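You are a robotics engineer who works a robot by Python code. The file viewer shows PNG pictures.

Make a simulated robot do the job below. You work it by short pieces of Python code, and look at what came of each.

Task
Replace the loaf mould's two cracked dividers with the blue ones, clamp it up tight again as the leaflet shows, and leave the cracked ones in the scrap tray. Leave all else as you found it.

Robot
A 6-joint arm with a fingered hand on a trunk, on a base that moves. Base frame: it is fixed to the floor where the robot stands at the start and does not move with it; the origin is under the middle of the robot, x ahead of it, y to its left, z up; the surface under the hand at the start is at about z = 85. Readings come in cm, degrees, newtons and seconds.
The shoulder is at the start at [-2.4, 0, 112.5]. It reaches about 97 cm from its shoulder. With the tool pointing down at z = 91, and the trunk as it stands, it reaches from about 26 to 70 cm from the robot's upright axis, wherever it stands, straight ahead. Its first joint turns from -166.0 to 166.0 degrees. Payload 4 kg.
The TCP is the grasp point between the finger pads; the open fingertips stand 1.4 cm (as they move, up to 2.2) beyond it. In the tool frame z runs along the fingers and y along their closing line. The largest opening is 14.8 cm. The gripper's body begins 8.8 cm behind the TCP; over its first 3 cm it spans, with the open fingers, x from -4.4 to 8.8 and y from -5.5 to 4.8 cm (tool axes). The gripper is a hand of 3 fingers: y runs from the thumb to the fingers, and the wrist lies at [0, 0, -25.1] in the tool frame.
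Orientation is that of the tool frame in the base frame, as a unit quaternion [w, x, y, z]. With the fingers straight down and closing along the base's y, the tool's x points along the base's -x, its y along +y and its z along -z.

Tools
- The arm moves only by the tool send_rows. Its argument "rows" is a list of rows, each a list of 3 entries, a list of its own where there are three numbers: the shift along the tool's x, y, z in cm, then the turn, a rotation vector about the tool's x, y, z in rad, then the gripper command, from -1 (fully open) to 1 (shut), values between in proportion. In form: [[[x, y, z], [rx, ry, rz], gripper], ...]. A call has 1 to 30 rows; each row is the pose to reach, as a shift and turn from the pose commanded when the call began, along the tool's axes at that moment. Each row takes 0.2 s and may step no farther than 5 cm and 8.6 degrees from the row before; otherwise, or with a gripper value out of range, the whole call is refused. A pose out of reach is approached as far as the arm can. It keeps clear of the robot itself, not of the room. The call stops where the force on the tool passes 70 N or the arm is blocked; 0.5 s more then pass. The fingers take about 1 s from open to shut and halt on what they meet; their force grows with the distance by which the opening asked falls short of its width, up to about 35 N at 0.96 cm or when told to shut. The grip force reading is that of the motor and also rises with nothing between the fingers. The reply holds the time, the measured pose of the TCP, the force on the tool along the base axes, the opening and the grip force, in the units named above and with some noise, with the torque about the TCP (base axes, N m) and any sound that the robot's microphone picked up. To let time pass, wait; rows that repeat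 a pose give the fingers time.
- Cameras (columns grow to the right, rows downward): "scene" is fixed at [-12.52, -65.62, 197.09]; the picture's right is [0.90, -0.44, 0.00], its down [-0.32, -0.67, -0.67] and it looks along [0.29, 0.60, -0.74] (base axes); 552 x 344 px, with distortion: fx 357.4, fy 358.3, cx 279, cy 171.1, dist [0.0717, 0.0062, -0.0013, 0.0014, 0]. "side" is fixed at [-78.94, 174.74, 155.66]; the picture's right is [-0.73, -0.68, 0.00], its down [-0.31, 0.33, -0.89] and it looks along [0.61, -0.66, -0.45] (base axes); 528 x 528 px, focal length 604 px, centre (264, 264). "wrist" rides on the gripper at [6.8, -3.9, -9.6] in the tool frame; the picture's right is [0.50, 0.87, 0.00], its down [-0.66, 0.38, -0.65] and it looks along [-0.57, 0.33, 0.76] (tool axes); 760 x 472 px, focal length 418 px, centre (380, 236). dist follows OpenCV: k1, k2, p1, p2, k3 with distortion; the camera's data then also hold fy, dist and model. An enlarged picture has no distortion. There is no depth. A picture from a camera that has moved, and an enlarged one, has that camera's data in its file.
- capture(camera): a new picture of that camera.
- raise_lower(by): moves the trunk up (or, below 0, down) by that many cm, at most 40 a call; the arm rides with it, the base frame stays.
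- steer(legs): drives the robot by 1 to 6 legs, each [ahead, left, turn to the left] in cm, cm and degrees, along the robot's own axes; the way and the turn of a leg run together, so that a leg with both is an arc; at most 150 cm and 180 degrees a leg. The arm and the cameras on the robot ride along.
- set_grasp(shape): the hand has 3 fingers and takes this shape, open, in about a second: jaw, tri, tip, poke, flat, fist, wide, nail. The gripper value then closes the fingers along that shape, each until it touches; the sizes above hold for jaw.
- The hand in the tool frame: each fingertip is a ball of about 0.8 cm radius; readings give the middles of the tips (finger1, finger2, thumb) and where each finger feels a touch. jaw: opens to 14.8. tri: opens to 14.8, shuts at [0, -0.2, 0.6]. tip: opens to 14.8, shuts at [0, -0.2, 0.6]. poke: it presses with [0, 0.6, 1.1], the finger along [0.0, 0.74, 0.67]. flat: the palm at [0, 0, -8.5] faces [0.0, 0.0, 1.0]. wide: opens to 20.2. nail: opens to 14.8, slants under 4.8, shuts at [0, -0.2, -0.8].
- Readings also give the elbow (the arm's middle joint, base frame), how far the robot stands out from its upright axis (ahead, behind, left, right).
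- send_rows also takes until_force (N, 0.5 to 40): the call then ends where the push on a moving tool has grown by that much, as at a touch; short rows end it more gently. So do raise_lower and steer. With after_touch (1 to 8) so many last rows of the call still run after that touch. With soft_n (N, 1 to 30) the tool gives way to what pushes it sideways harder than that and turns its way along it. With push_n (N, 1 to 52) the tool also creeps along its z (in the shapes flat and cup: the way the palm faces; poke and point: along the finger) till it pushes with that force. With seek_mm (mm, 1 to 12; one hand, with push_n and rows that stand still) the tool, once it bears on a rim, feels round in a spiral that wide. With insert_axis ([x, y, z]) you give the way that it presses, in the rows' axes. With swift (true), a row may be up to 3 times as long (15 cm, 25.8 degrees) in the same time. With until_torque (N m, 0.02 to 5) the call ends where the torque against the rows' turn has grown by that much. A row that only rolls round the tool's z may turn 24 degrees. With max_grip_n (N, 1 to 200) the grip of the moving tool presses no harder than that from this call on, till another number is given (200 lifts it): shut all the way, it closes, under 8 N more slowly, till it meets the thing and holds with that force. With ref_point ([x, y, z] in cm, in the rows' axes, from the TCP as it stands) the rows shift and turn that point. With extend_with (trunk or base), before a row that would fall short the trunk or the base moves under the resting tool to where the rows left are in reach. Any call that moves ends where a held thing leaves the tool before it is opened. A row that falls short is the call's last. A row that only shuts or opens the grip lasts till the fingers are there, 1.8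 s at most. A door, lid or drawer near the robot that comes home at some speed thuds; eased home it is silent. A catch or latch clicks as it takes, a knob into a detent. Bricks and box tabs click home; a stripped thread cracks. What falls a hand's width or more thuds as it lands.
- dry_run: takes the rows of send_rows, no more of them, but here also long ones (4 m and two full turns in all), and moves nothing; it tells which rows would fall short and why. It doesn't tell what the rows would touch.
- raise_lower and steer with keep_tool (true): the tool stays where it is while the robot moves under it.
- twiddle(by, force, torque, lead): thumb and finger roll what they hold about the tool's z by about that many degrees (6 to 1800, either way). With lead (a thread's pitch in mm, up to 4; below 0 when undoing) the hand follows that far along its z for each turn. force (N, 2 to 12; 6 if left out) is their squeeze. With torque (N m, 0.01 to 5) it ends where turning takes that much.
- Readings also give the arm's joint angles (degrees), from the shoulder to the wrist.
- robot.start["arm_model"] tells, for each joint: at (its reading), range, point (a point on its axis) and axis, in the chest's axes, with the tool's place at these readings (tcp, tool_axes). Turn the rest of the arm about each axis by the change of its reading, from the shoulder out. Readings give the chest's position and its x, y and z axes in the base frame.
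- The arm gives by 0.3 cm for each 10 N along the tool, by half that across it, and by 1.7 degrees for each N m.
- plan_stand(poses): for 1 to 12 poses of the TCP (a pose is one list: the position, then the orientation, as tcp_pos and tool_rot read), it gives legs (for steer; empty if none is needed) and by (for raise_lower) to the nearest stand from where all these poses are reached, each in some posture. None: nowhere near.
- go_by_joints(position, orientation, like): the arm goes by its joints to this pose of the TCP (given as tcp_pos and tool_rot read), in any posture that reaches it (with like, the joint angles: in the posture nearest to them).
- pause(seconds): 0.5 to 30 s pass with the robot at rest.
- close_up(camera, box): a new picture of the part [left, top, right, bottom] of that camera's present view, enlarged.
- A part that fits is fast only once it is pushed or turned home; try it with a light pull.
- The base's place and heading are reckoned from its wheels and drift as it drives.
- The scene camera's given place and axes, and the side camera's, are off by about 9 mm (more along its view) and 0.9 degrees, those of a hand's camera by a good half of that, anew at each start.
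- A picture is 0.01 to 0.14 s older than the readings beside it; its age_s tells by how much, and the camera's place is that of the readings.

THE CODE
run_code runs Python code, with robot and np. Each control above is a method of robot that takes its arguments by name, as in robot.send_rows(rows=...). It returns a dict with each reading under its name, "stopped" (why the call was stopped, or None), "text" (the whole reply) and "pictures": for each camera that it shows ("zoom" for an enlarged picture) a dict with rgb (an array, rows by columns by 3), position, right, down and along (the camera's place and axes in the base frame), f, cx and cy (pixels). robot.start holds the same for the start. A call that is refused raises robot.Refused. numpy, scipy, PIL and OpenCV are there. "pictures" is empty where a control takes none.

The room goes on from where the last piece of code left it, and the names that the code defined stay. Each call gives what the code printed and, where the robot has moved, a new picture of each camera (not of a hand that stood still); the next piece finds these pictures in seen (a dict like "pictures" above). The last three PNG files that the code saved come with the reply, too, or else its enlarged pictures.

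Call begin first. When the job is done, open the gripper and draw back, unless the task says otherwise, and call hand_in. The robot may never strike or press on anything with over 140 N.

Request:
begin()

```text
The code runs in /workdir/runs/start0.
clock: 0.0
tcp_pos: [46.84, 11.92, 114.08]
tool_rot: [0.0, 0.0, 1.0, 0.0]
contact_force: [0.4, 0.3, 0.5]
torque: [-0.01, -0.03, -0.03]
grip_width: 14.78
finger_force: 0.1
shape: jaw
fingertips: [[7.09, 4.15, 0.62], [-7.11, 4.12, 0.6], [0.06, -8.2, 0.59]]
joint angles: [-14.7, 13.3, 0.0, 87.5, -2.0, 71.9, -74.8]
elbow: [14.16, 3.28, 145.92]
trunk travel left (down, up): [-27.5, 4.2]
robot x, y, heading: [0.11, 0.19, -0.0]
stands out: [55.2, 27.8, 35.0, 26.0]
chest position: [-5.47, -0.04, 113.0]
chest axes: [[0.9912, 0.0, -0.1322], [0.0, 1.0, 0.0], [0.1322, 0.0, 0.9912]]
at 0 s; pictures: scene, wrist, side
```

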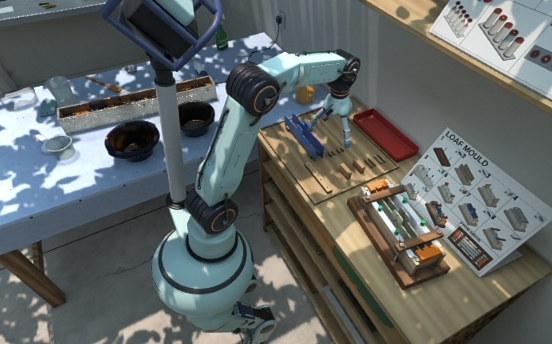

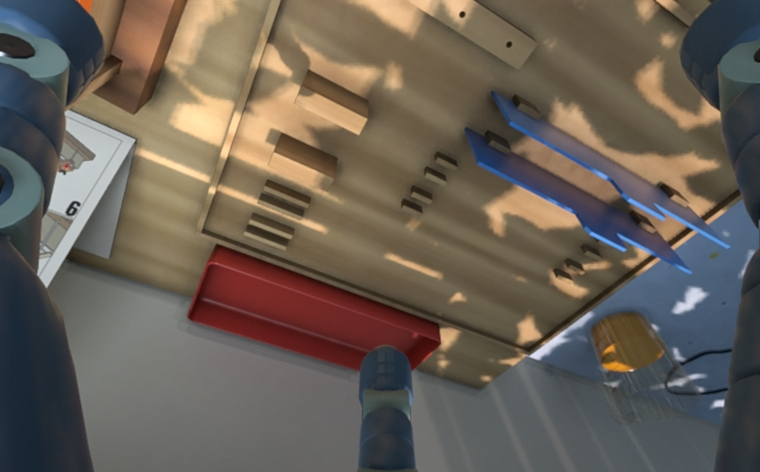

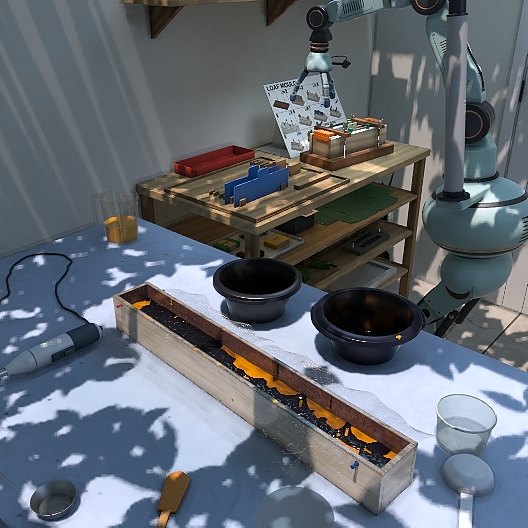

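```python
from PIL import Image
import cv2, time
print(robot.start.keys())
print(robot.start['arm_model'])
def save(p,name):
    Image.fromarray(p['rgb']).save(name)
r=robot.close_up(camera='scene',box=[400,120,552,280]); save(r['pictures']['zoom'],'a.png'); print(r['text']); print(r['pictures']['zoom']['rgb'].shape)
r=robot.close_up(camera='scene',box=[340,170,460,295]); save(r['pictures']['zoom'],'b.png')
r=robot.close_up(camera='scene',box=[255,95,425,215]); save(r['pictures']['zoom'],'c.png')
```

```text
dict_keys(['stopped', 'text', 'clock', 'tcp_pos', 'tool_rot', 'contact_force', 'torque', 'grip_width', 'finger_force', 'shape', 'fingertips', 'joint angles', 'elbow', 'trunk travel left (down, up)', 'robot x, y, heading', 'stands out', 'chest position', 'chest axes', 'pictures', 'arm_model'])
{'at': [-14.7, 13.26, 0.0, 87.49, -2.03, 71.89, -74.79], 'range': [[-164.0, 164.0], [-84.0, 118.0], [0.0, 0.0], [2.0, 147.0], [-164.0, 164.0], [-115.0, 115.0], [-172.0, 172.0]], 'point': [[3.0, 0.0, -16.75], [3.0, 0.0, 0.0], [5.49, 0.65, 10.93], [14.88, 3.12, 35.57], [26.08, 6.05, 37.24], [48.41, 11.91, 32.86], [49.34, 11.91, 25.93]], 'axis': [[0.0, 0.0, -1.0], [-0.2537, 0.9673, 0.0], [0.0, 0.0, 0.0], [-0.2537, 0.9673, 0.0], [0.9503, 0.2493, -0.1864], [-0.26, 0.965, -0.0349], [0.1327, -0.0001, -0.9912]], 'slides': [False, False, False, False, False, False, False], 'tcp': [51.74, 11.91, 8.02], 'tool_axes': [[-0.9912, 0.0, -0.1327], [0.0, 1.0, 0.0], [0.1327, -0.0001, -0.9912]]}
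2.20 times; it has an f, cx and cy of its own
(347, 552, 3)
at 0 s; pictures: a.png, b.png, c.png
```

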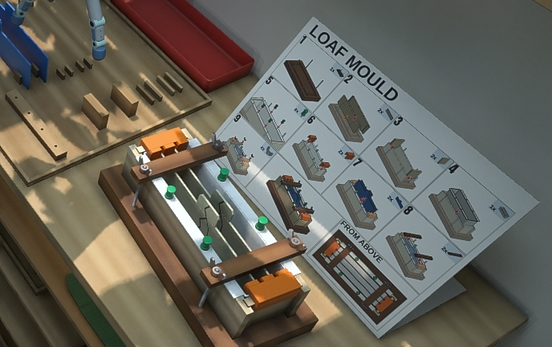

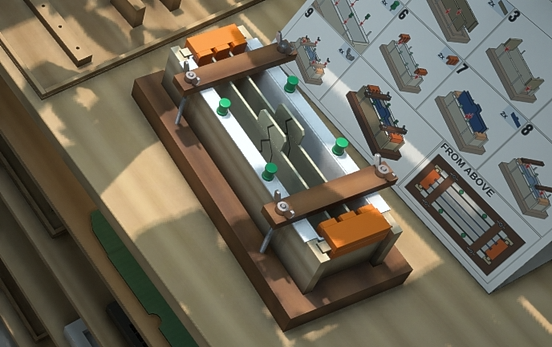

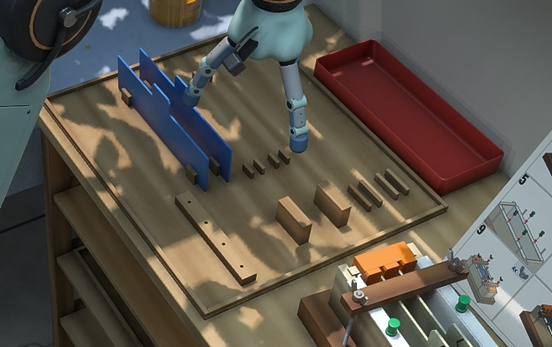

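```python
from scipy.spatial.transform import Rotation as Rot
def zoom(cam,box,name=None):
    r=robot.close_up(camera=cam,box=[int(b) for b in box]); p=r['pictures']['zoom']
    if name: save(p,name)
    return p
def ray(p,u,v):
    if 'dist' in p and p.get('dist') is not None:
        K=np.array([[p['f'],0,p['cx']],[0,p.get('fy',p['f']),p['cy']],[0,0,1.]])
        x,y=cv2.undistortPoints(np.array([[[u,v]]],float),K,np.array(p['dist'],float))[0,0]
    else:
        x=(u-p['cx'])/p['f']; y=(v-p['cy'])/p['f']
    d=x*np.array(p['right'])+y*np.array(p['down'])+np.array(p['along'])
    return np.array(p['position'],float),d/np.linalg.norm(d)
def onz(p,u,v,z):
    o,d=ray(p,u,v); return o+d*(z-o[2])/d[2]
def proj(p,X):
    d=np.array(X,float)-np.array(p['position'])
    z=d@np.array(p['along']); return np.array([p['cx']+p['f']*(d@np.array(p['right']))/z,p['cy']+p['f']*(d@np.array(p['down']))/z])
def tri(obs):
    A=np.zeros((3,3));b=np.zeros(3);R=[]
    for p,u,v in obs:
        o,d=ray(p,u,v);M=np.eye(3)-np.outer(d,d);A+=M;b+=M@o;R.append((o,M))
    X=np.linalg.solve(A,b);return X,[round(float(np.linalg.norm(M@(X-o))),2) for o,M in R]
np.set_printoptions(precision=2,suppress=True)
z1=zoom('scene',[425,125,517,182],'a.png')
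z2=zoom('scene',[430,160,522,217],'b.png')
z3=zoom('scene',[435,205,527,262],'c.png')
print({k:v for k,v in z1.items() if k!='rgb'})
S=robot.start['pictures']['scene']
for n,u,v in [('mould c1',347,200),('c2',404,291),('c3',448,269),('leaf bl',482,277),('leaf',395,184),('board',316,206),('tray',420,152)]:
    print(n,onz(S,u,v,85))
```

```text
{'position': array([-12.52, -65.62, 197.09]), 'right': array([ 0.9 , -0.44,  0.  ]), 'down': array([-0.32, -0.67, -0.67]), 'along': array([ 0.29,  0.6 , -0.74]), 'f': 2208.6, 'cx': -879.9, 'cy': 279.7, 'age_s': 0.043}
mould c1 [48.99 -0.04 85.  ]
c2 [ 45.07 -38.58  85.  ]
c3 [ 63.07 -38.68  85.  ]
leaf bl [ 70.8  -45.29  85.  ]
leaf [70.89 -1.57 85.  ]
board [36.61  2.71 85.  ]
tray [92.05  8.44 85.  ]
at 0 s; pictures: a.png, b.png, c.png
```

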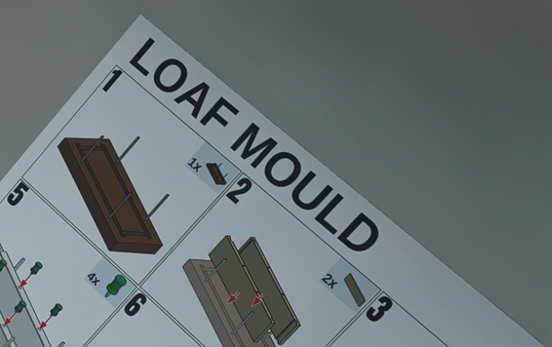

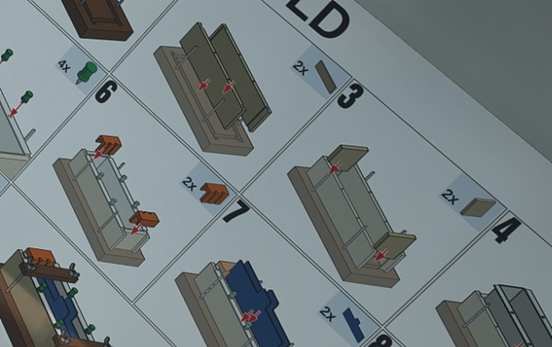

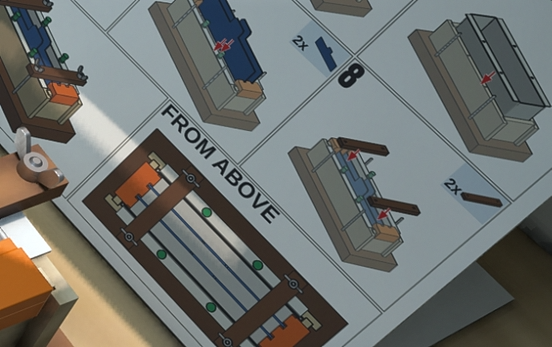

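```python
def mosaic(cam,x0,y0,x1,y1,tw,th):
    tiles=[]
    for y in range(y0,y1,th-4):
        for x in range(x0,x1,tw-4):
            H,W={'scene':(344,552),'side':(528,528),'wrist':(472,760)}[cam]
            xx=min(x,W-tw);yy=min(y,H-th)
            tiles.append(zoom(cam,[xx,yy,xx+tw,yy+th]))
    f=tiles[0]['f']
    L=min(-t['cx']*f/t['f'] for t in tiles);T=min(-t['cy']*f/t['f'] for t in tiles)
    Rr=max((t['rgb'].shape[1]-t['cx'])*f/t['f'] for t in tiles);B=max((t['rgb'].shape[0]-t['cy'])*f/t['f'] for t in tiles)
    out=np.zeros((int(B-T),int(Rr-L),3),np.uint8)
    for t in tiles:
        s=f/t['f'];M=np.array([[s,0,-t['cx']*s-L],[0,s,-t['cy']*s-T]])
        w=cv2.warpAffine(t['rgb'],M,out.shape[1::-1]);m=cv2.warpAffine(np.full(t['rgb'].shape[:2],255,np.uint8),M,out.shape[1::-1])
        out[m==255]=w[m==255]
    p=dict(tiles[0]);p['rgb']=out;p['cx']=-L;p['cy']=-T
    return p
M1=mosaic('scene',340,120,552,295,92,57)
save(M1,'a.png');print(M1['rgb'].shape)
```

```text
(1302, 1247, 3)
at 0 s; pictures: a.png
```

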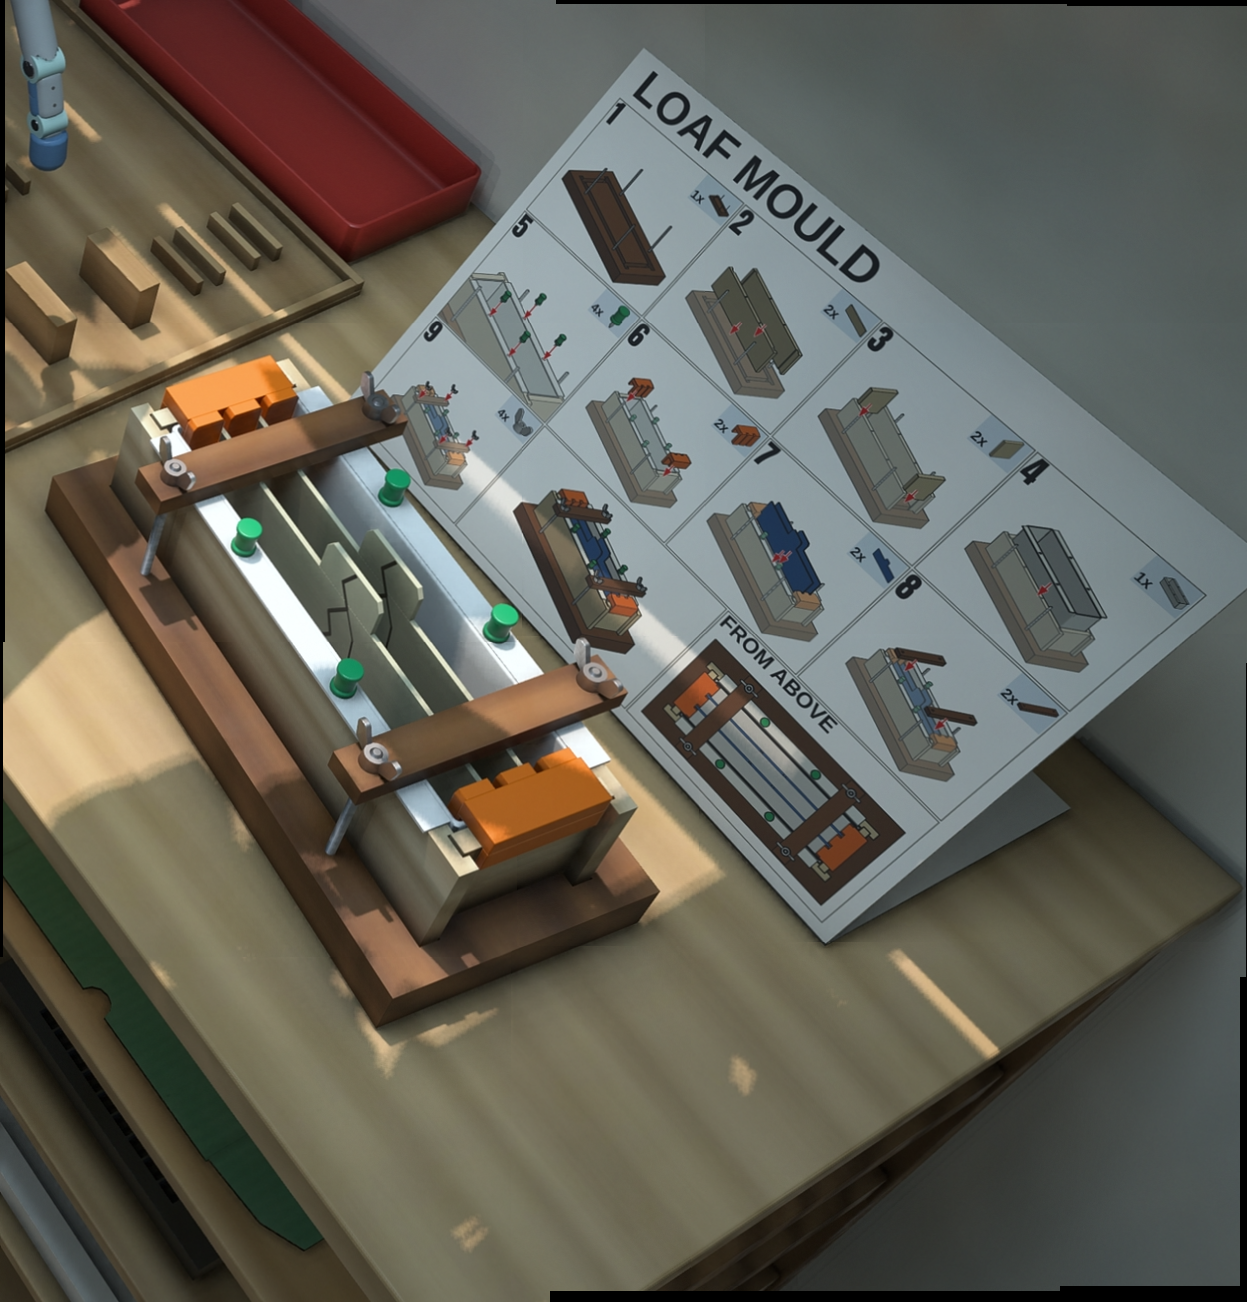

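```python
M2=mosaic('side',220,90,400,230,88,88)
save(M2,'a.png');print(M2['rgb'].shape)
M3=mosaic('scene',255,100,425,210,92,57)
save(M3,'b.png')
```

```text
(1032, 1536, 3)
at 0 s; pictures: a.png, b.png
```

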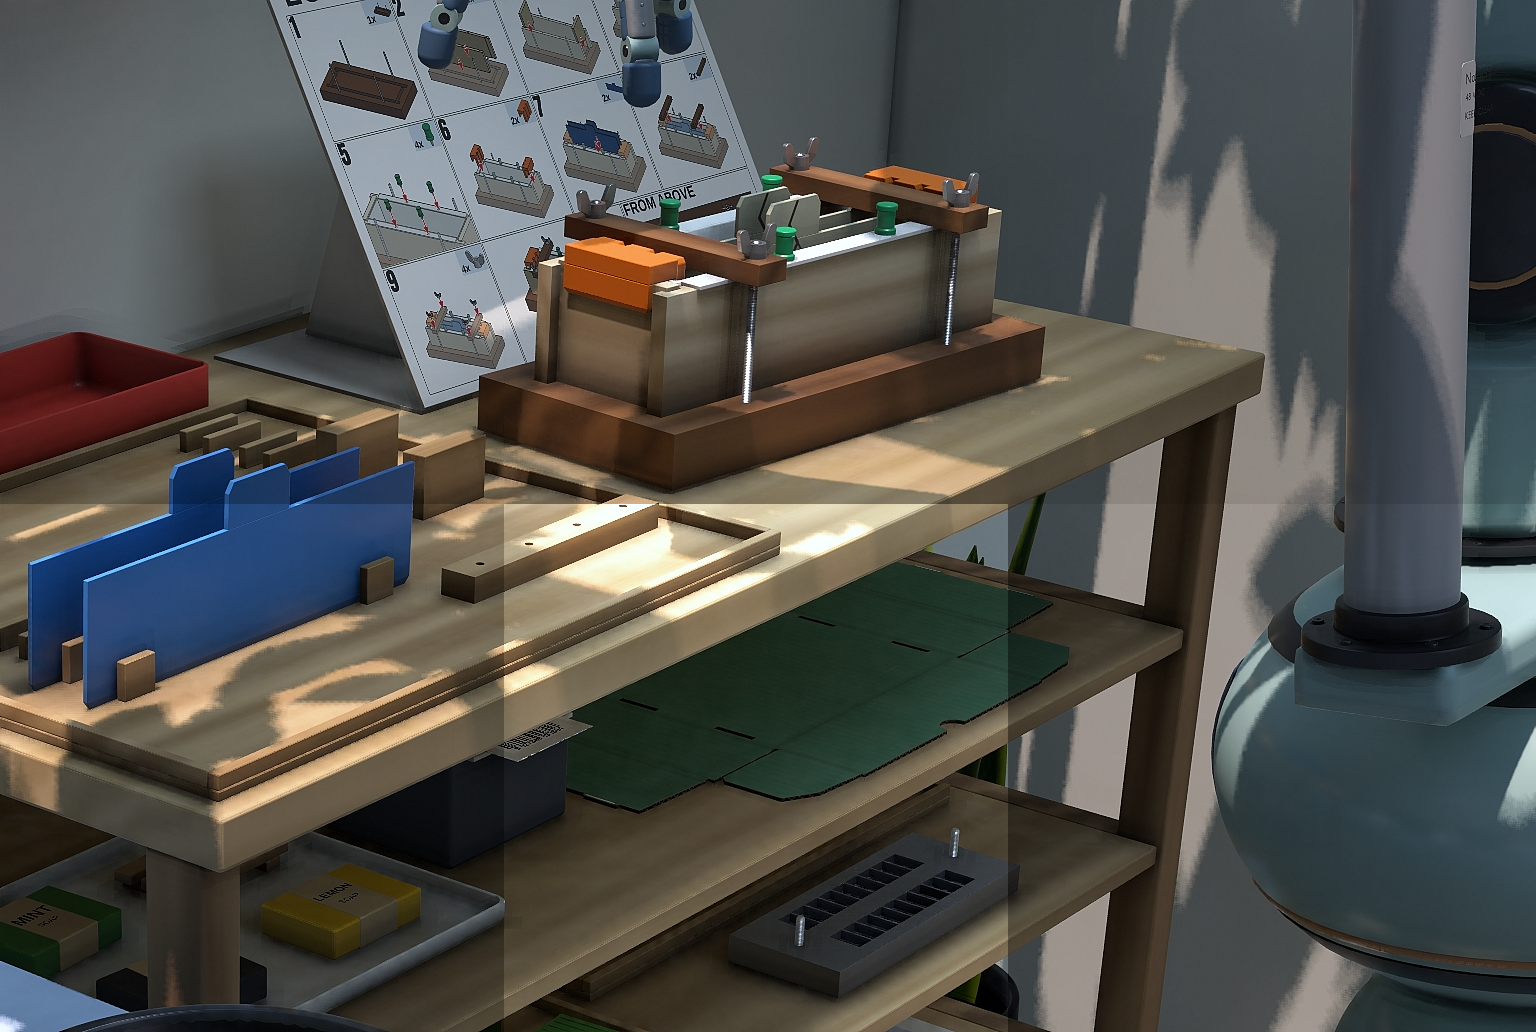

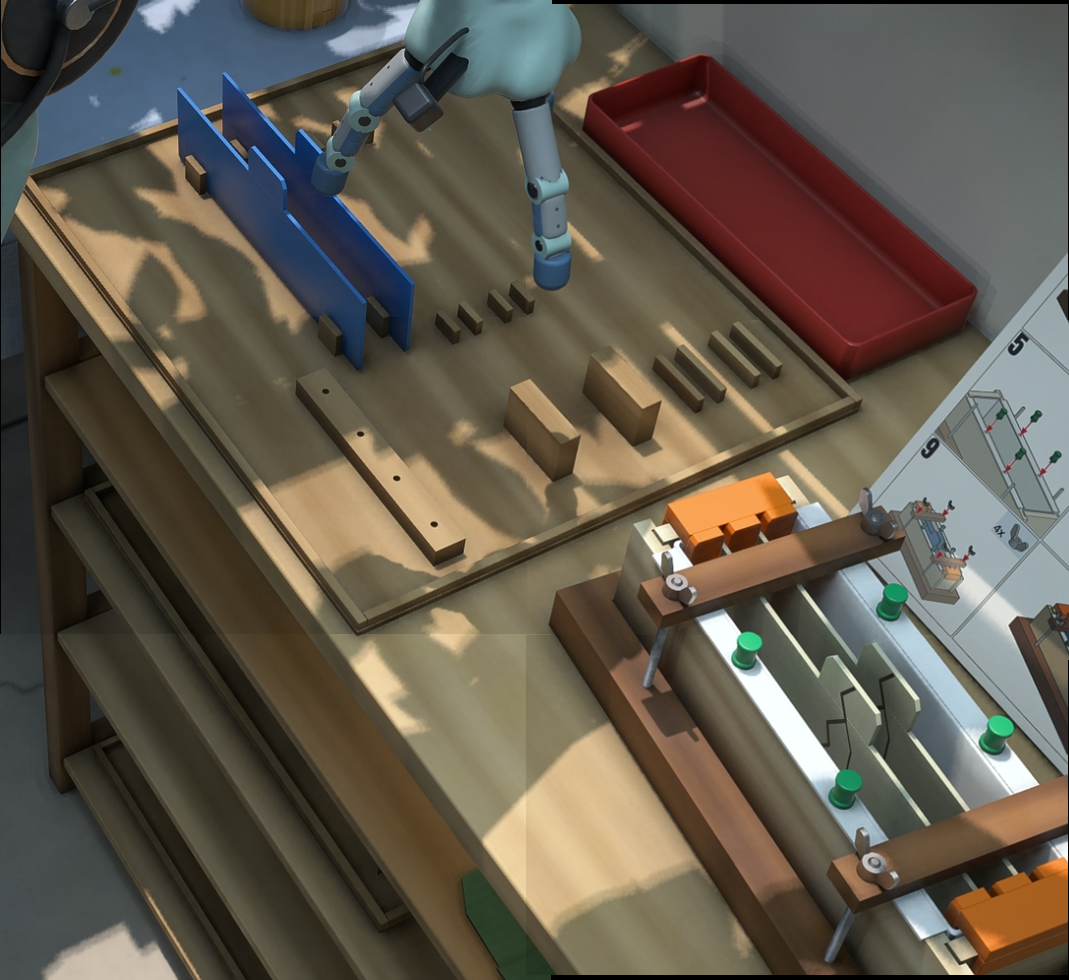

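```python
for n,a,b in [('A',(176,468),(757,243)),('B',(378,403),(597,200)),('C',(376,755),(961,190)),('D',(596,672),(802,152)),('basecorner top',(52,475),(673,434)),('basecorner2 top',(392,998),(1044,324)),('leaf TL',(643,48),(260,-30)),('leaf BR',(826,943),(0,0))][:6]:
    print(n,*tri([(M1,*a),(M2,*b)]))
for n,a,b in [('blue1 top +y',(179,89),(86,579)),('blue1 top -y',(363,299),(413,462)),('blue2 +y',(224,73),(31,563)),('blue2 -y',(412,281),(358,448)),('blue1 bot -y',(361,369),(407,580)),('blue1 tab',(266,163),(260,470)),('boardc',(360,620),(779,531)),('tray',(848,343),(77,333))][:7]:
    print(n,*tri([(M3,*a),(M2,*b)]))
for n,u,v in [('t1',590,97),('t2',705,55),('t3',975,290),('t4',848,345)]: print(n,onz(M3,u,v,89))
print(onz(M1,826,943,85),onz(M1,1070,808,85))
def q2R(q): return Rot.from_quat([q[1],q[2],q[3],q[0]]).as_matrix()
def R2q(R):
    x,y,z,w=Rot.from_matrix(R).as_quat(); return [float(w),float(x),float(y),float(z)]
R0=np.diag([-1.,1,-1])
def Rz(d): return Rot.from_euler('z',d,degrees=True).as_matrix()
def Rx(d): return Rot.from_euler('x',d,degrees=True).as_matrix()
def Ry(d): return Rot.from_euler('y',d,degrees=True).as_matrix()
def Rd(yaw): return Rz(yaw)@R0
class St: pass
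st=St(); st.last=robot.start; st.p=np.array(robot.start['tcp_pos'],float); st.R=q2R(robot.start['tool_rot']); st.g=-1.
def upd(r,p=None,R=None):
    st.last=r
    pm=np.array(r['tcp_pos'],float);Rm=q2R(r['tool_rot'])
    if p is None or r['stopped']:
        st.p=pm;st.R=Rm
    else: st.p=np.array(p,float);st.R=R
    return r
def yawof(R): 
    return float(np.degrees(np.arctan2(-R[0,1],R[1,1])))
def show(r=None,tag=''):
    r=r or st.last
    R=q2R(r['tool_rot'])
    print(tag,'t',r['clock'],'p',np.array(r['tcp_pos']),'yaw %.1f'%yawof(R),'z',R[:,2].round(3).tolist(),'F',r['contact_force'],'T',r['torque'],'w',r['grip_width'],'ff',r['finger_force'],'STOP:' if r['stopped'] else '',r['stopped'] or '')
def mkrows(p,R,g,step,astep,hold=0):
    dp=st.R.T@(np.array(p,float)-st.p); rv=Rot.from_matrix(st.R.T@R).as_rotvec()
    n=max(1,int(np.ceil(np.linalg.norm(dp)/step-1e-6)),int(np.ceil(np.degrees(np.linalg.norm(rv))/astep-1e-6)))
    rows=[[(dp*(i+1)/n).tolist(),(rv*(i+1)/n).tolist(),float(g)] for i in range(n)]
    return rows+[rows[-1]]*hold
def go(p=None,R=None,g=None,step=3.0,astep=7.0,hold=0,quiet=False,**kw):
    p=st.p.copy() if p is None else np.array(p,float); R=st.R.copy() if R is None else R; g=st.g if g is None else g
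    while True:
        rows=mkrows(p,R,g,step,astep,hold)
        part=len(rows)>30
        if part: rows=rows[:25]
        pe=st.p+st.R@np.array(rows[-1][0]);Re=st.R@Rot.from_rotvec(rows[-1][1]).as_matrix()
        r=robot.send_rows(rows=rows,**kw); st.g=g
        upd(r,pe,Re)
        if r['stopped'] or not part: break
    if not quiet or r['stopped']: show(r)
    return r
def dry(p,R):
    dp=st.R.T@(np.array(p,float)-st.p); rv=Rot.from_matrix(st.R.T@R).as_rotvec()
    return robot.dry_run(rows=[[dp.tolist(),rv.tolist(),st.g]])['text']
print(dry([52,-18,115],Rd(0)))
```

```text
A [49.43 -9.7  98.59] [0.55, 0.55]
B [ 62.88 -10.91  98.75] [0.63, 0.63]
C [ 47.61 -29.71  98.71] [0.5, 0.5]
D [ 61.1  -30.87  98.88] [0.45, 0.45]
basecorner top [48.54 -0.97 88.48] [0.69, 0.69]
basecorner2 top [ 45.28 -37.95  88.58] [0.53, 0.53]
blue1 top +y [47.37 50.58 92.45] [1.0, 1.0]
blue1 top -y [48.29 24.   92.54] [0.69, 0.69]
blue2 +y [51.32 50.75 92.45] [0.95, 0.95]
blue2 -y [52.31 24.12 92.5 ] [0.71, 0.71]
blue1 bot -y [48.67 23.86 85.43] [0.69, 0.69]
blue1 tab [47.65 37.21 95.15] [0.88, 0.88]
boardc [37.05  3.78 86.13] [0.63, 0.63]
t1 [76.92 38.29 89.  ]
t2 [88.19 38.68 89.  ]
t3 [89.62  7.99 89.  ]
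t4 [77.91  7.55 89.  ]
[ 70.01 -45.14  85.  ] [ 88.9  -45.14  85.  ]
every row is in reach
fingertips at the last pose, as now bent (base frame): [[45.0, -13.9, 114.4], [59.2, -13.9, 114.4], [52.1, -26.2, 114.4]]
at 0 s; pictures: scene, wrist, side
```

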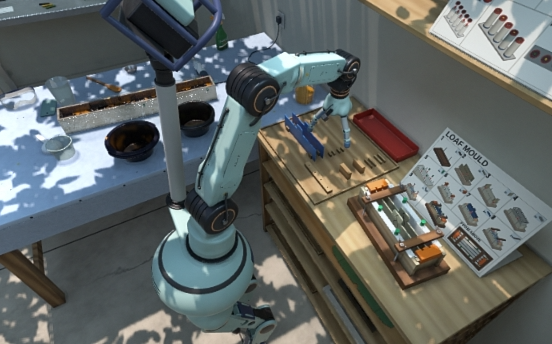

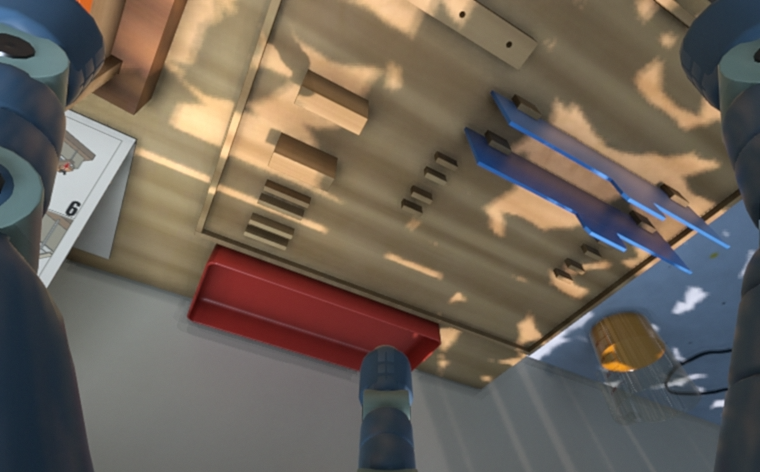

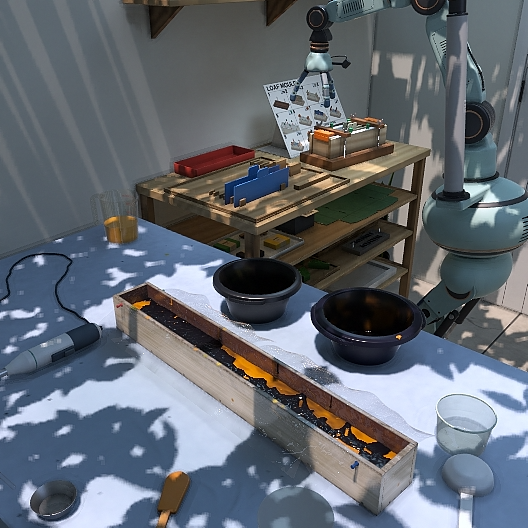

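```python
r=go([50,-20,114],Rd(0),step=4)
def cap(cam='wrist'):
    r=robot.capture(camera=cam); p=r['pictures'][cam]; p=dict(p); p['tcp']=np.array(st.last['tcp_pos']); p['R']=q2R(st.last['tool_rot']); return p
print(robot.capture(camera='wrist')['text'])
print(r['text'])
```

```text
t 2.3 p [ 50.25 -19.93 113.96] yaw -0.0 z [0.0, 0.004, -1.0] F [0.8, -0.3, -0.7] T [0.01, 0.02, 0.0] w 14.78 ff 0.1  
taken
clock: 2.3
tcp_pos: [50.25, -19.93, 113.96]
tool_rot: [0.0, 0.0, 1.0, 0.002]
contact_force: [0.8, -0.3, -0.7]
torque: [0.01, 0.02, 0.0]
grip_width: 14.78
finger_force: 0.1
shape: jaw
fingertips: [[7.09, 4.15, 0.62], [-7.11, 4.12, 0.6], [0.06, -8.2, 0.59]]
joint angles: [22.4, 22.5, 0.0, 73.6, 3.1, 76.9, -113.0]
elbow: [18.36, -6.69, 143.28]
joints allow a turn about the tool's z of: [280.0, -60.0]
trunk travel left (down, up): [-27.5, 4.2]
robot x, y, heading: [0.11, 0.19, -0.0]
stands out: [58.4, 27.8, 35.0, 29.1]
chest position: [-5.47, -0.04, 113.0]
chest axes: [[0.9912, 0.0, -0.1322], [-0.0001, 1.0, -0.0001], [0.1322, 0.0001, 0.9912]]
at 2 s; pictures: scene, wrist, side
```

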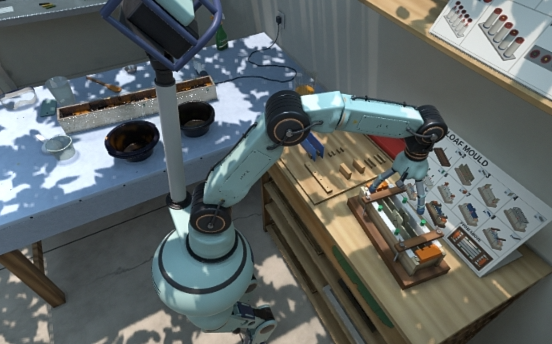

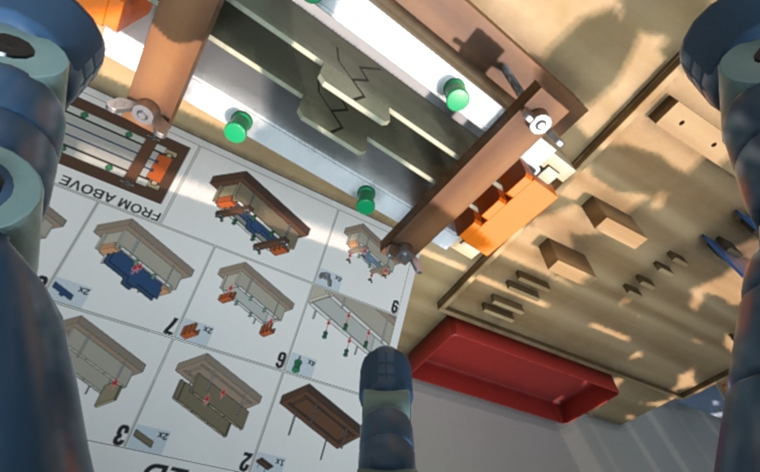

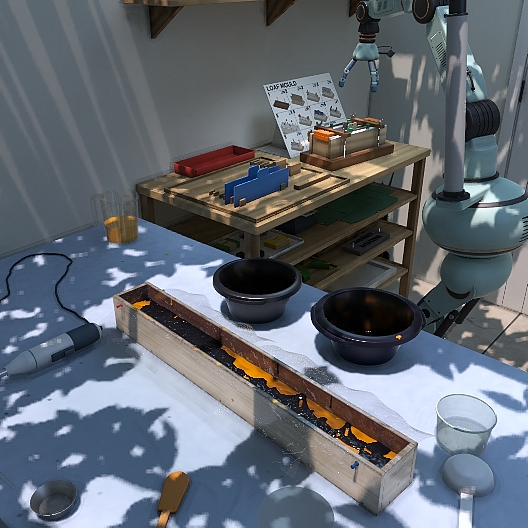

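```python
W1=cap()
def flip(p,name): Image.fromarray(p['rgb'][::-1,::-1].copy()).save(name)
flip(zoom('wrist',[190,150,430,300]),'a.png')
flip(zoom('wrist',[30,90,330,330]),'b.png')
zA1=zoom('wrist',[480,85,607,164],'c.png')
```

```text
at 2 s; pictures: a.png, b.png, c.png
```

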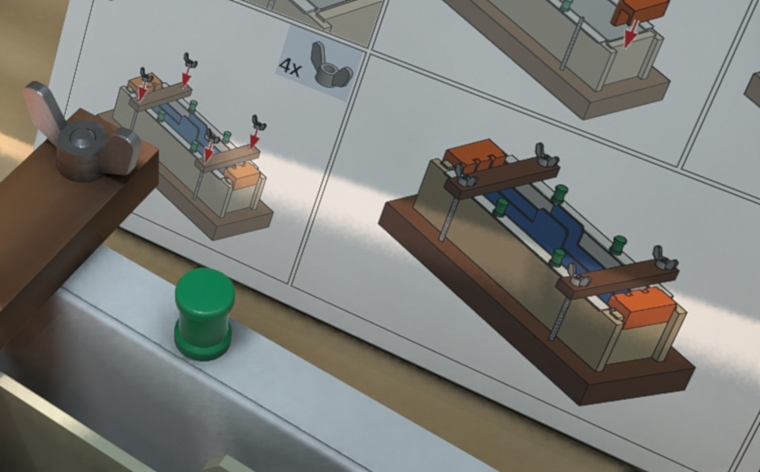

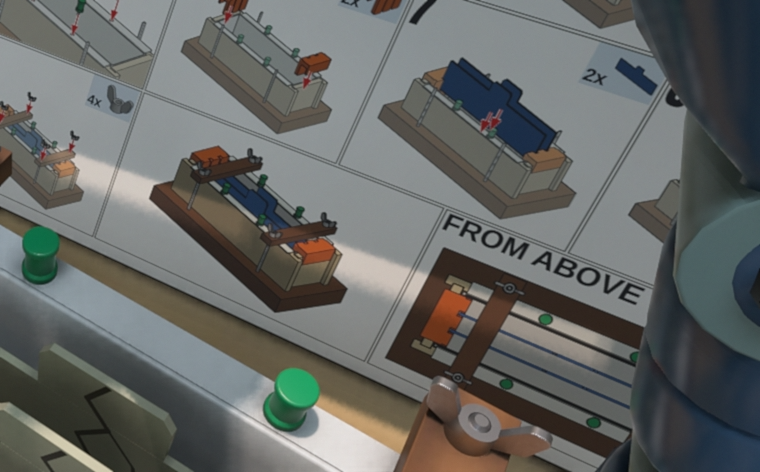

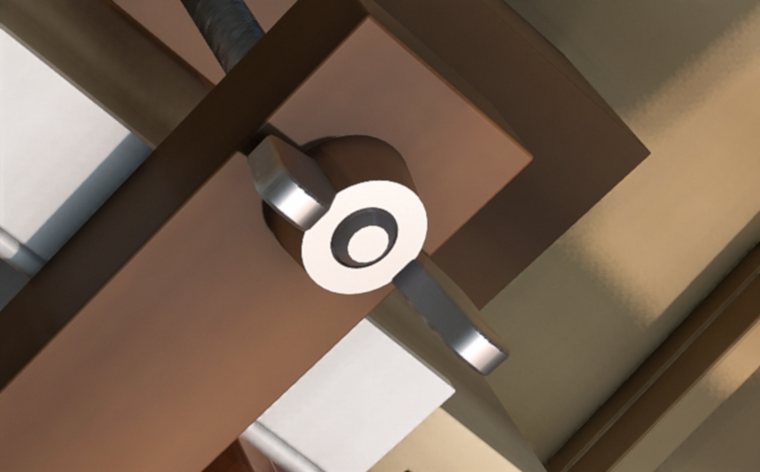

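```python
NUT={'A':np.array([49.43,-9.7,98.6]),'B':np.array([62.88,-10.91,98.7]),'C':np.array([47.61,-29.71,98.7]),'D':np.array([61.1,-30.87,98.8])}
def zat(X,w=127,name=None,p=None):
    p=p or cap()
    u,v=proj(p,X); h=w*472/760
    l=np.clip(u-w/2,0,760-w);t=np.clip(v-h/2,0,472-h)
    z=dict(zoom('wrist',[round(l),round(t),round(l+w),round(t+h)],name)); z['tcp']=p['tcp'];z['R']=p['R'];return z
V=[]
for i,yaw in enumerate([30,-60,-150]):
    go([49.4,-9.7,105],Rd(yaw),step=3,astep=8,hold=1)
    p=cap();V.append(p)
    p['z']=zat(NUT['A'],190,'abc'[i]+'.png',p)
```

```text
t 4.0 p [ 49.49  -9.82 104.66] yaw 30.0 z [-0.002, 0.001, -1.0] F [-0.1, -0.7, -0.5] T [-0.01, -0.01, -0.02] w 14.78 ff 0.1  
 t 6.8 p [ 49.49  -9.78 105.  ] yaw -60.0 z [-0.001, -0.002, -1.0] F [0.2, 0.4, -1.1] T [0.0, 0.0, 0.01] w 14.78 ff 0.0  
 t 9.6 p [ 49.58  -9.74 105.11] yaw -150.3 z [0.001, -0.002, -1.0] F [-0.2, 0.0, -0.2] T [0.0, -0.01, 0.02] w 14.78 ff 0.1
at 10 s; pictures: scene, wrist, side, a.png, b.png, c.png
```

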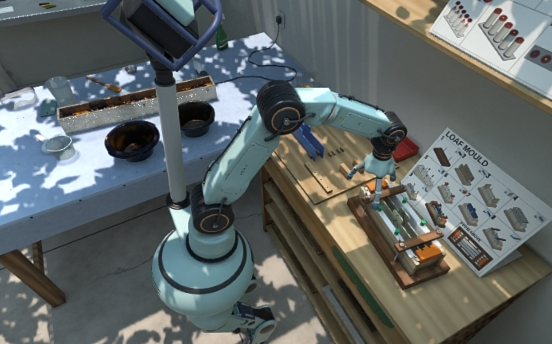

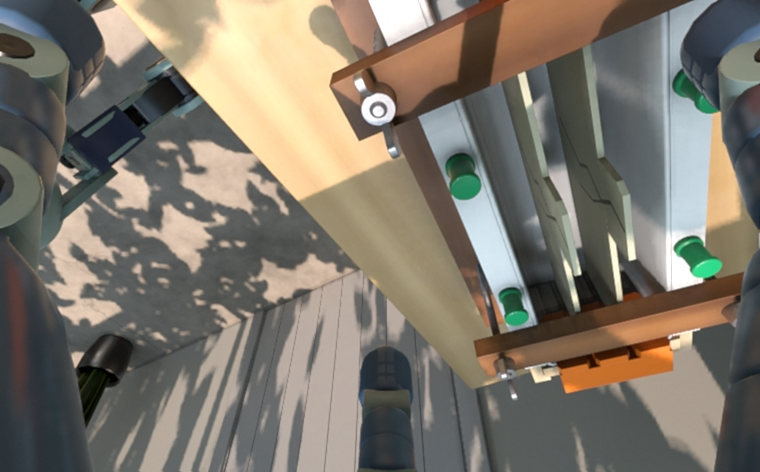

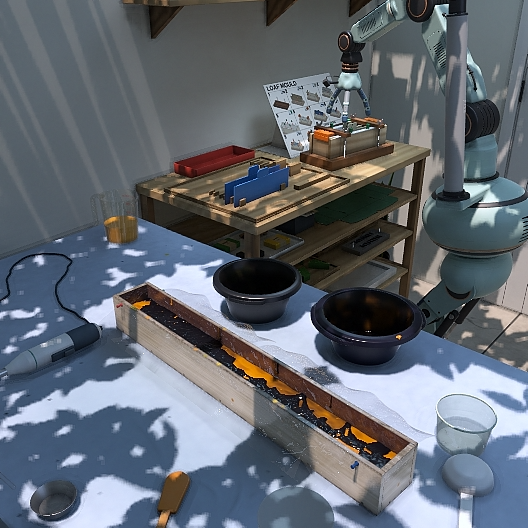

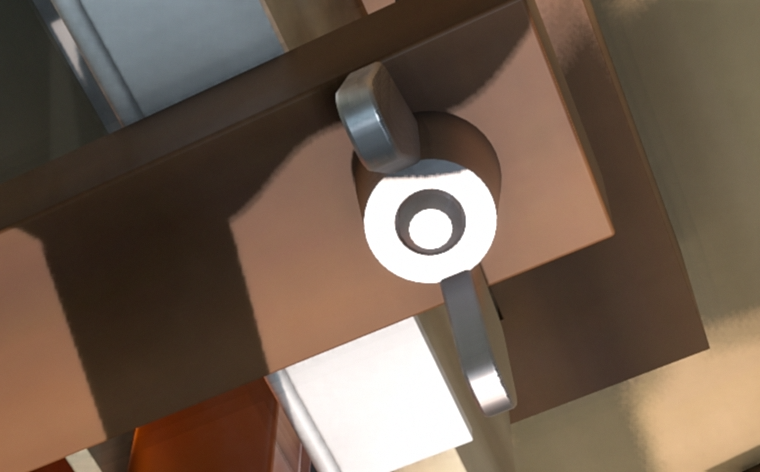

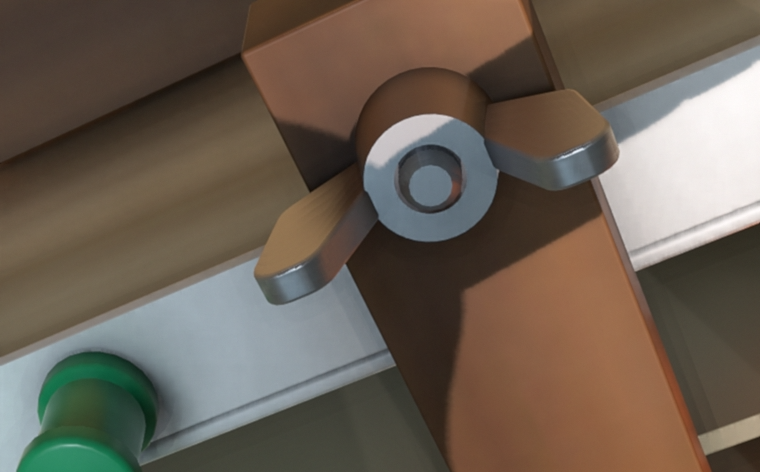

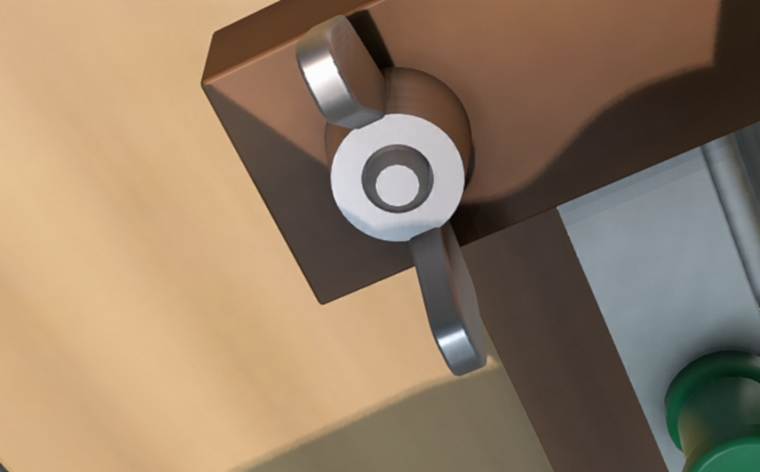

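```python
poses=[([56,-12,110],Rd(-150)),([56,-20,110],Rd(-195)),([57,-24,110],Ry(-12)@Rd(-240)),([55,-14,110],Ry(10)@Rd(-150)),([54,-14,112],Rx(14)@Rd(-100)),([52,-16,110],Rd(-60)),([51,-22,111],Rx(-14)@Rd(-30)),([50,-26,110],Rd(0)),([52,-26,110],Ry(12)@Rd(20)),([52,-30,112],Rd(45)),([50,-22,112],Ry(-12)@Rd(-30)),([54,-24,108],Rd(-30))]
for P,R in poses:
    go(P,R,step=3,astep=8,hold=2,quiet=True)
    upd(robot.pause(seconds=0.5),st.p,st.R)
    V.append(cap())
show()
ims=[cv2.resize(v['rgb'],(380,236)) for v in V[3:]]
Image.fromarray(np.vstack([np.hstack(ims[i*3:i*3+3]) for i in range(4)])).save('a.png')
for v in V:
    print(v['R'].T@(v['position']-v['tcp']),(v['R'].T@v['along']).round(4).tolist())
```

```text
t 35.8 p [ 54.17 -24.17 107.97] yaw -29.8 z [0.001, 0.002, -1.0] F [-0.5, 0.2, 0.5] T [0.0, 0.01, -0.01] w 14.78 ff 0.1  
[ 6.67 -3.8  -9.74] [-0.5669, 0.3249, 0.7569]
[ 6.79 -3.97 -9.47] [-0.5665, 0.327, 0.7564]
[ 6.73 -3.85 -9.47] [-0.5665, 0.3297, 0.7551]
[ 6.77 -3.77 -9.55] [-0.5671, 0.3272, 0.7559]
[ 6.72 -3.97 -9.58] [-0.5678, 0.3277, 0.755]
[ 6.78 -3.93 -9.7 ] [-0.5653, 0.3303, 0.7558]
[ 6.76 -3.95 -9.61] [-0.5656, 0.3286, 0.7564]
[ 6.74 -3.82 -9.51] [-0.5651, 0.329, 0.7566]
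[ 6.63 -3.91 -9.5 ] [-0.5673, 0.3261, 0.7561]
[ 6.8  -3.92 -9.72] [-0.5644, 0.3288, 0.7572]
[ 6.92 -3.8  -9.72] [-0.5666, 0.3252, 0.7572]
[ 6.69 -3.9  -9.54] [-0.5668, 0.3277, 0.756]
[ 6.7  -3.7  -9.76] [-0.5653, 0.3268, 0.7573]
[ 6.93 -3.93 -9.54] [-0.5683, 0.3254, 0.7558]
[ 6.81 -3.92 -9.55] [-0.5677, 0.3277, 0.7551]
at 36 s; pictures: scene, wrist, side, a.png
```

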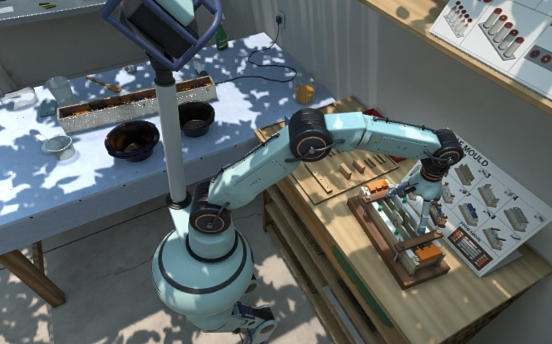

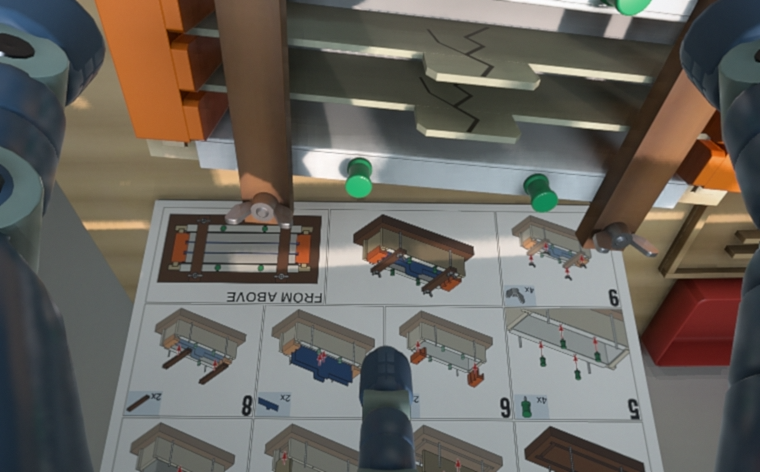

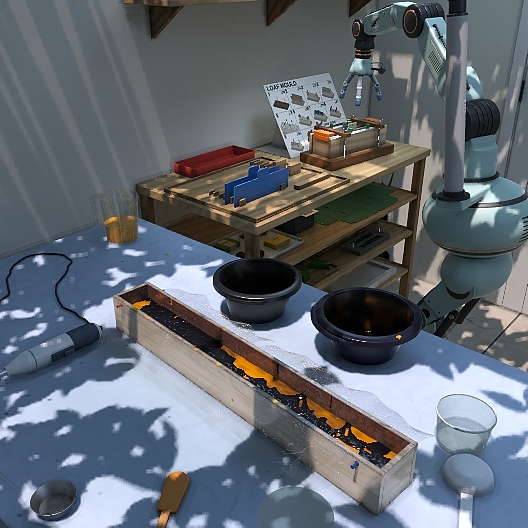

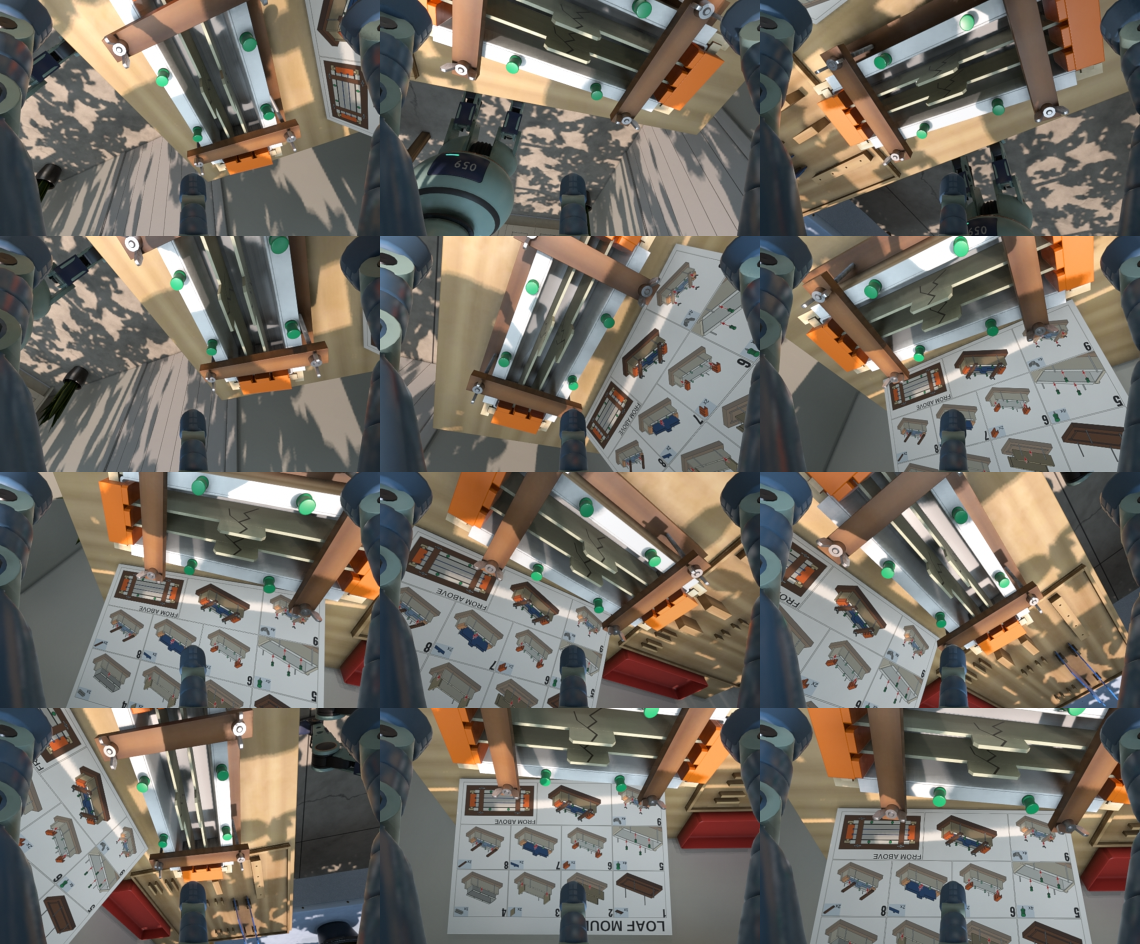

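```python
for i in range(3):
    p=cap(); print(np.array(p['position']).round(3).tolist(),np.array(p['along']).round(5).tolist())
def crops(items,half=20,s=5,cols=7,name='a.png'):
    tiles=[];meta=[]
    for k,(lab,p,uv) in enumerate(items):
        u,v=int(round(uv[0])),int(round(uv[1]))
        im=cv2.copyMakeBorder(p['rgb'],half,half,half,half,cv2.BORDER_CONSTANT)[v:v+2*half,u:u+2*half]
        im=cv2.resize(im,None,fx=s,fy=s,interpolation=cv2.INTER_CUBIC).copy()
        cv2.putText(im,lab,(2,14),cv2.FONT_HERSHEY_SIMPLEX,0.5,(0,255,0),1)
        tiles.append(im);meta.append((lab,u-half,v-half,(k%cols)*2*half*s,(k//cols)*2*half*s,s))
    while len(tiles)%cols: tiles.append(np.zeros_like(tiles[0]))
    Image.fromarray(np.vstack([np.hstack(tiles[i:i+cols]) for i in range(0,len(tiles),cols)])).save(name)
    return meta
X0,_=tri([(V[0]['z'],430,221),(V[1]['z'],431,178),(V[2]['z'],398,177)]);print(X0,_)
W1['tcp']=None
VV=V+[W1]
items=[]
for i,p in enumerate(VV):
    for n in 'ABCD':
        X=NUT[n]+(X0-NUT['A'])
        uv=proj(p,X)
        if 60<uv[0]<700 and 8<uv[1]<465 and (X-p['position'])@p['along']>0: items.append((f'{i}{n}',p,uv))
meta=crops(items);print(len(items))
```

```text
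[46.31, -24.21, 117.52] [0.6559, 0.0037, -0.7548]
[46.31, -24.21, 117.52] [0.6559, 0.0037, -0.7548]
[46.31, -24.21, 117.52] [0.6559, 0.0037, -0.7548]
[49.44 -9.3  97.73] [0.36, 0.18, 0.38]
44
at 36 s; pictures: a.png
```

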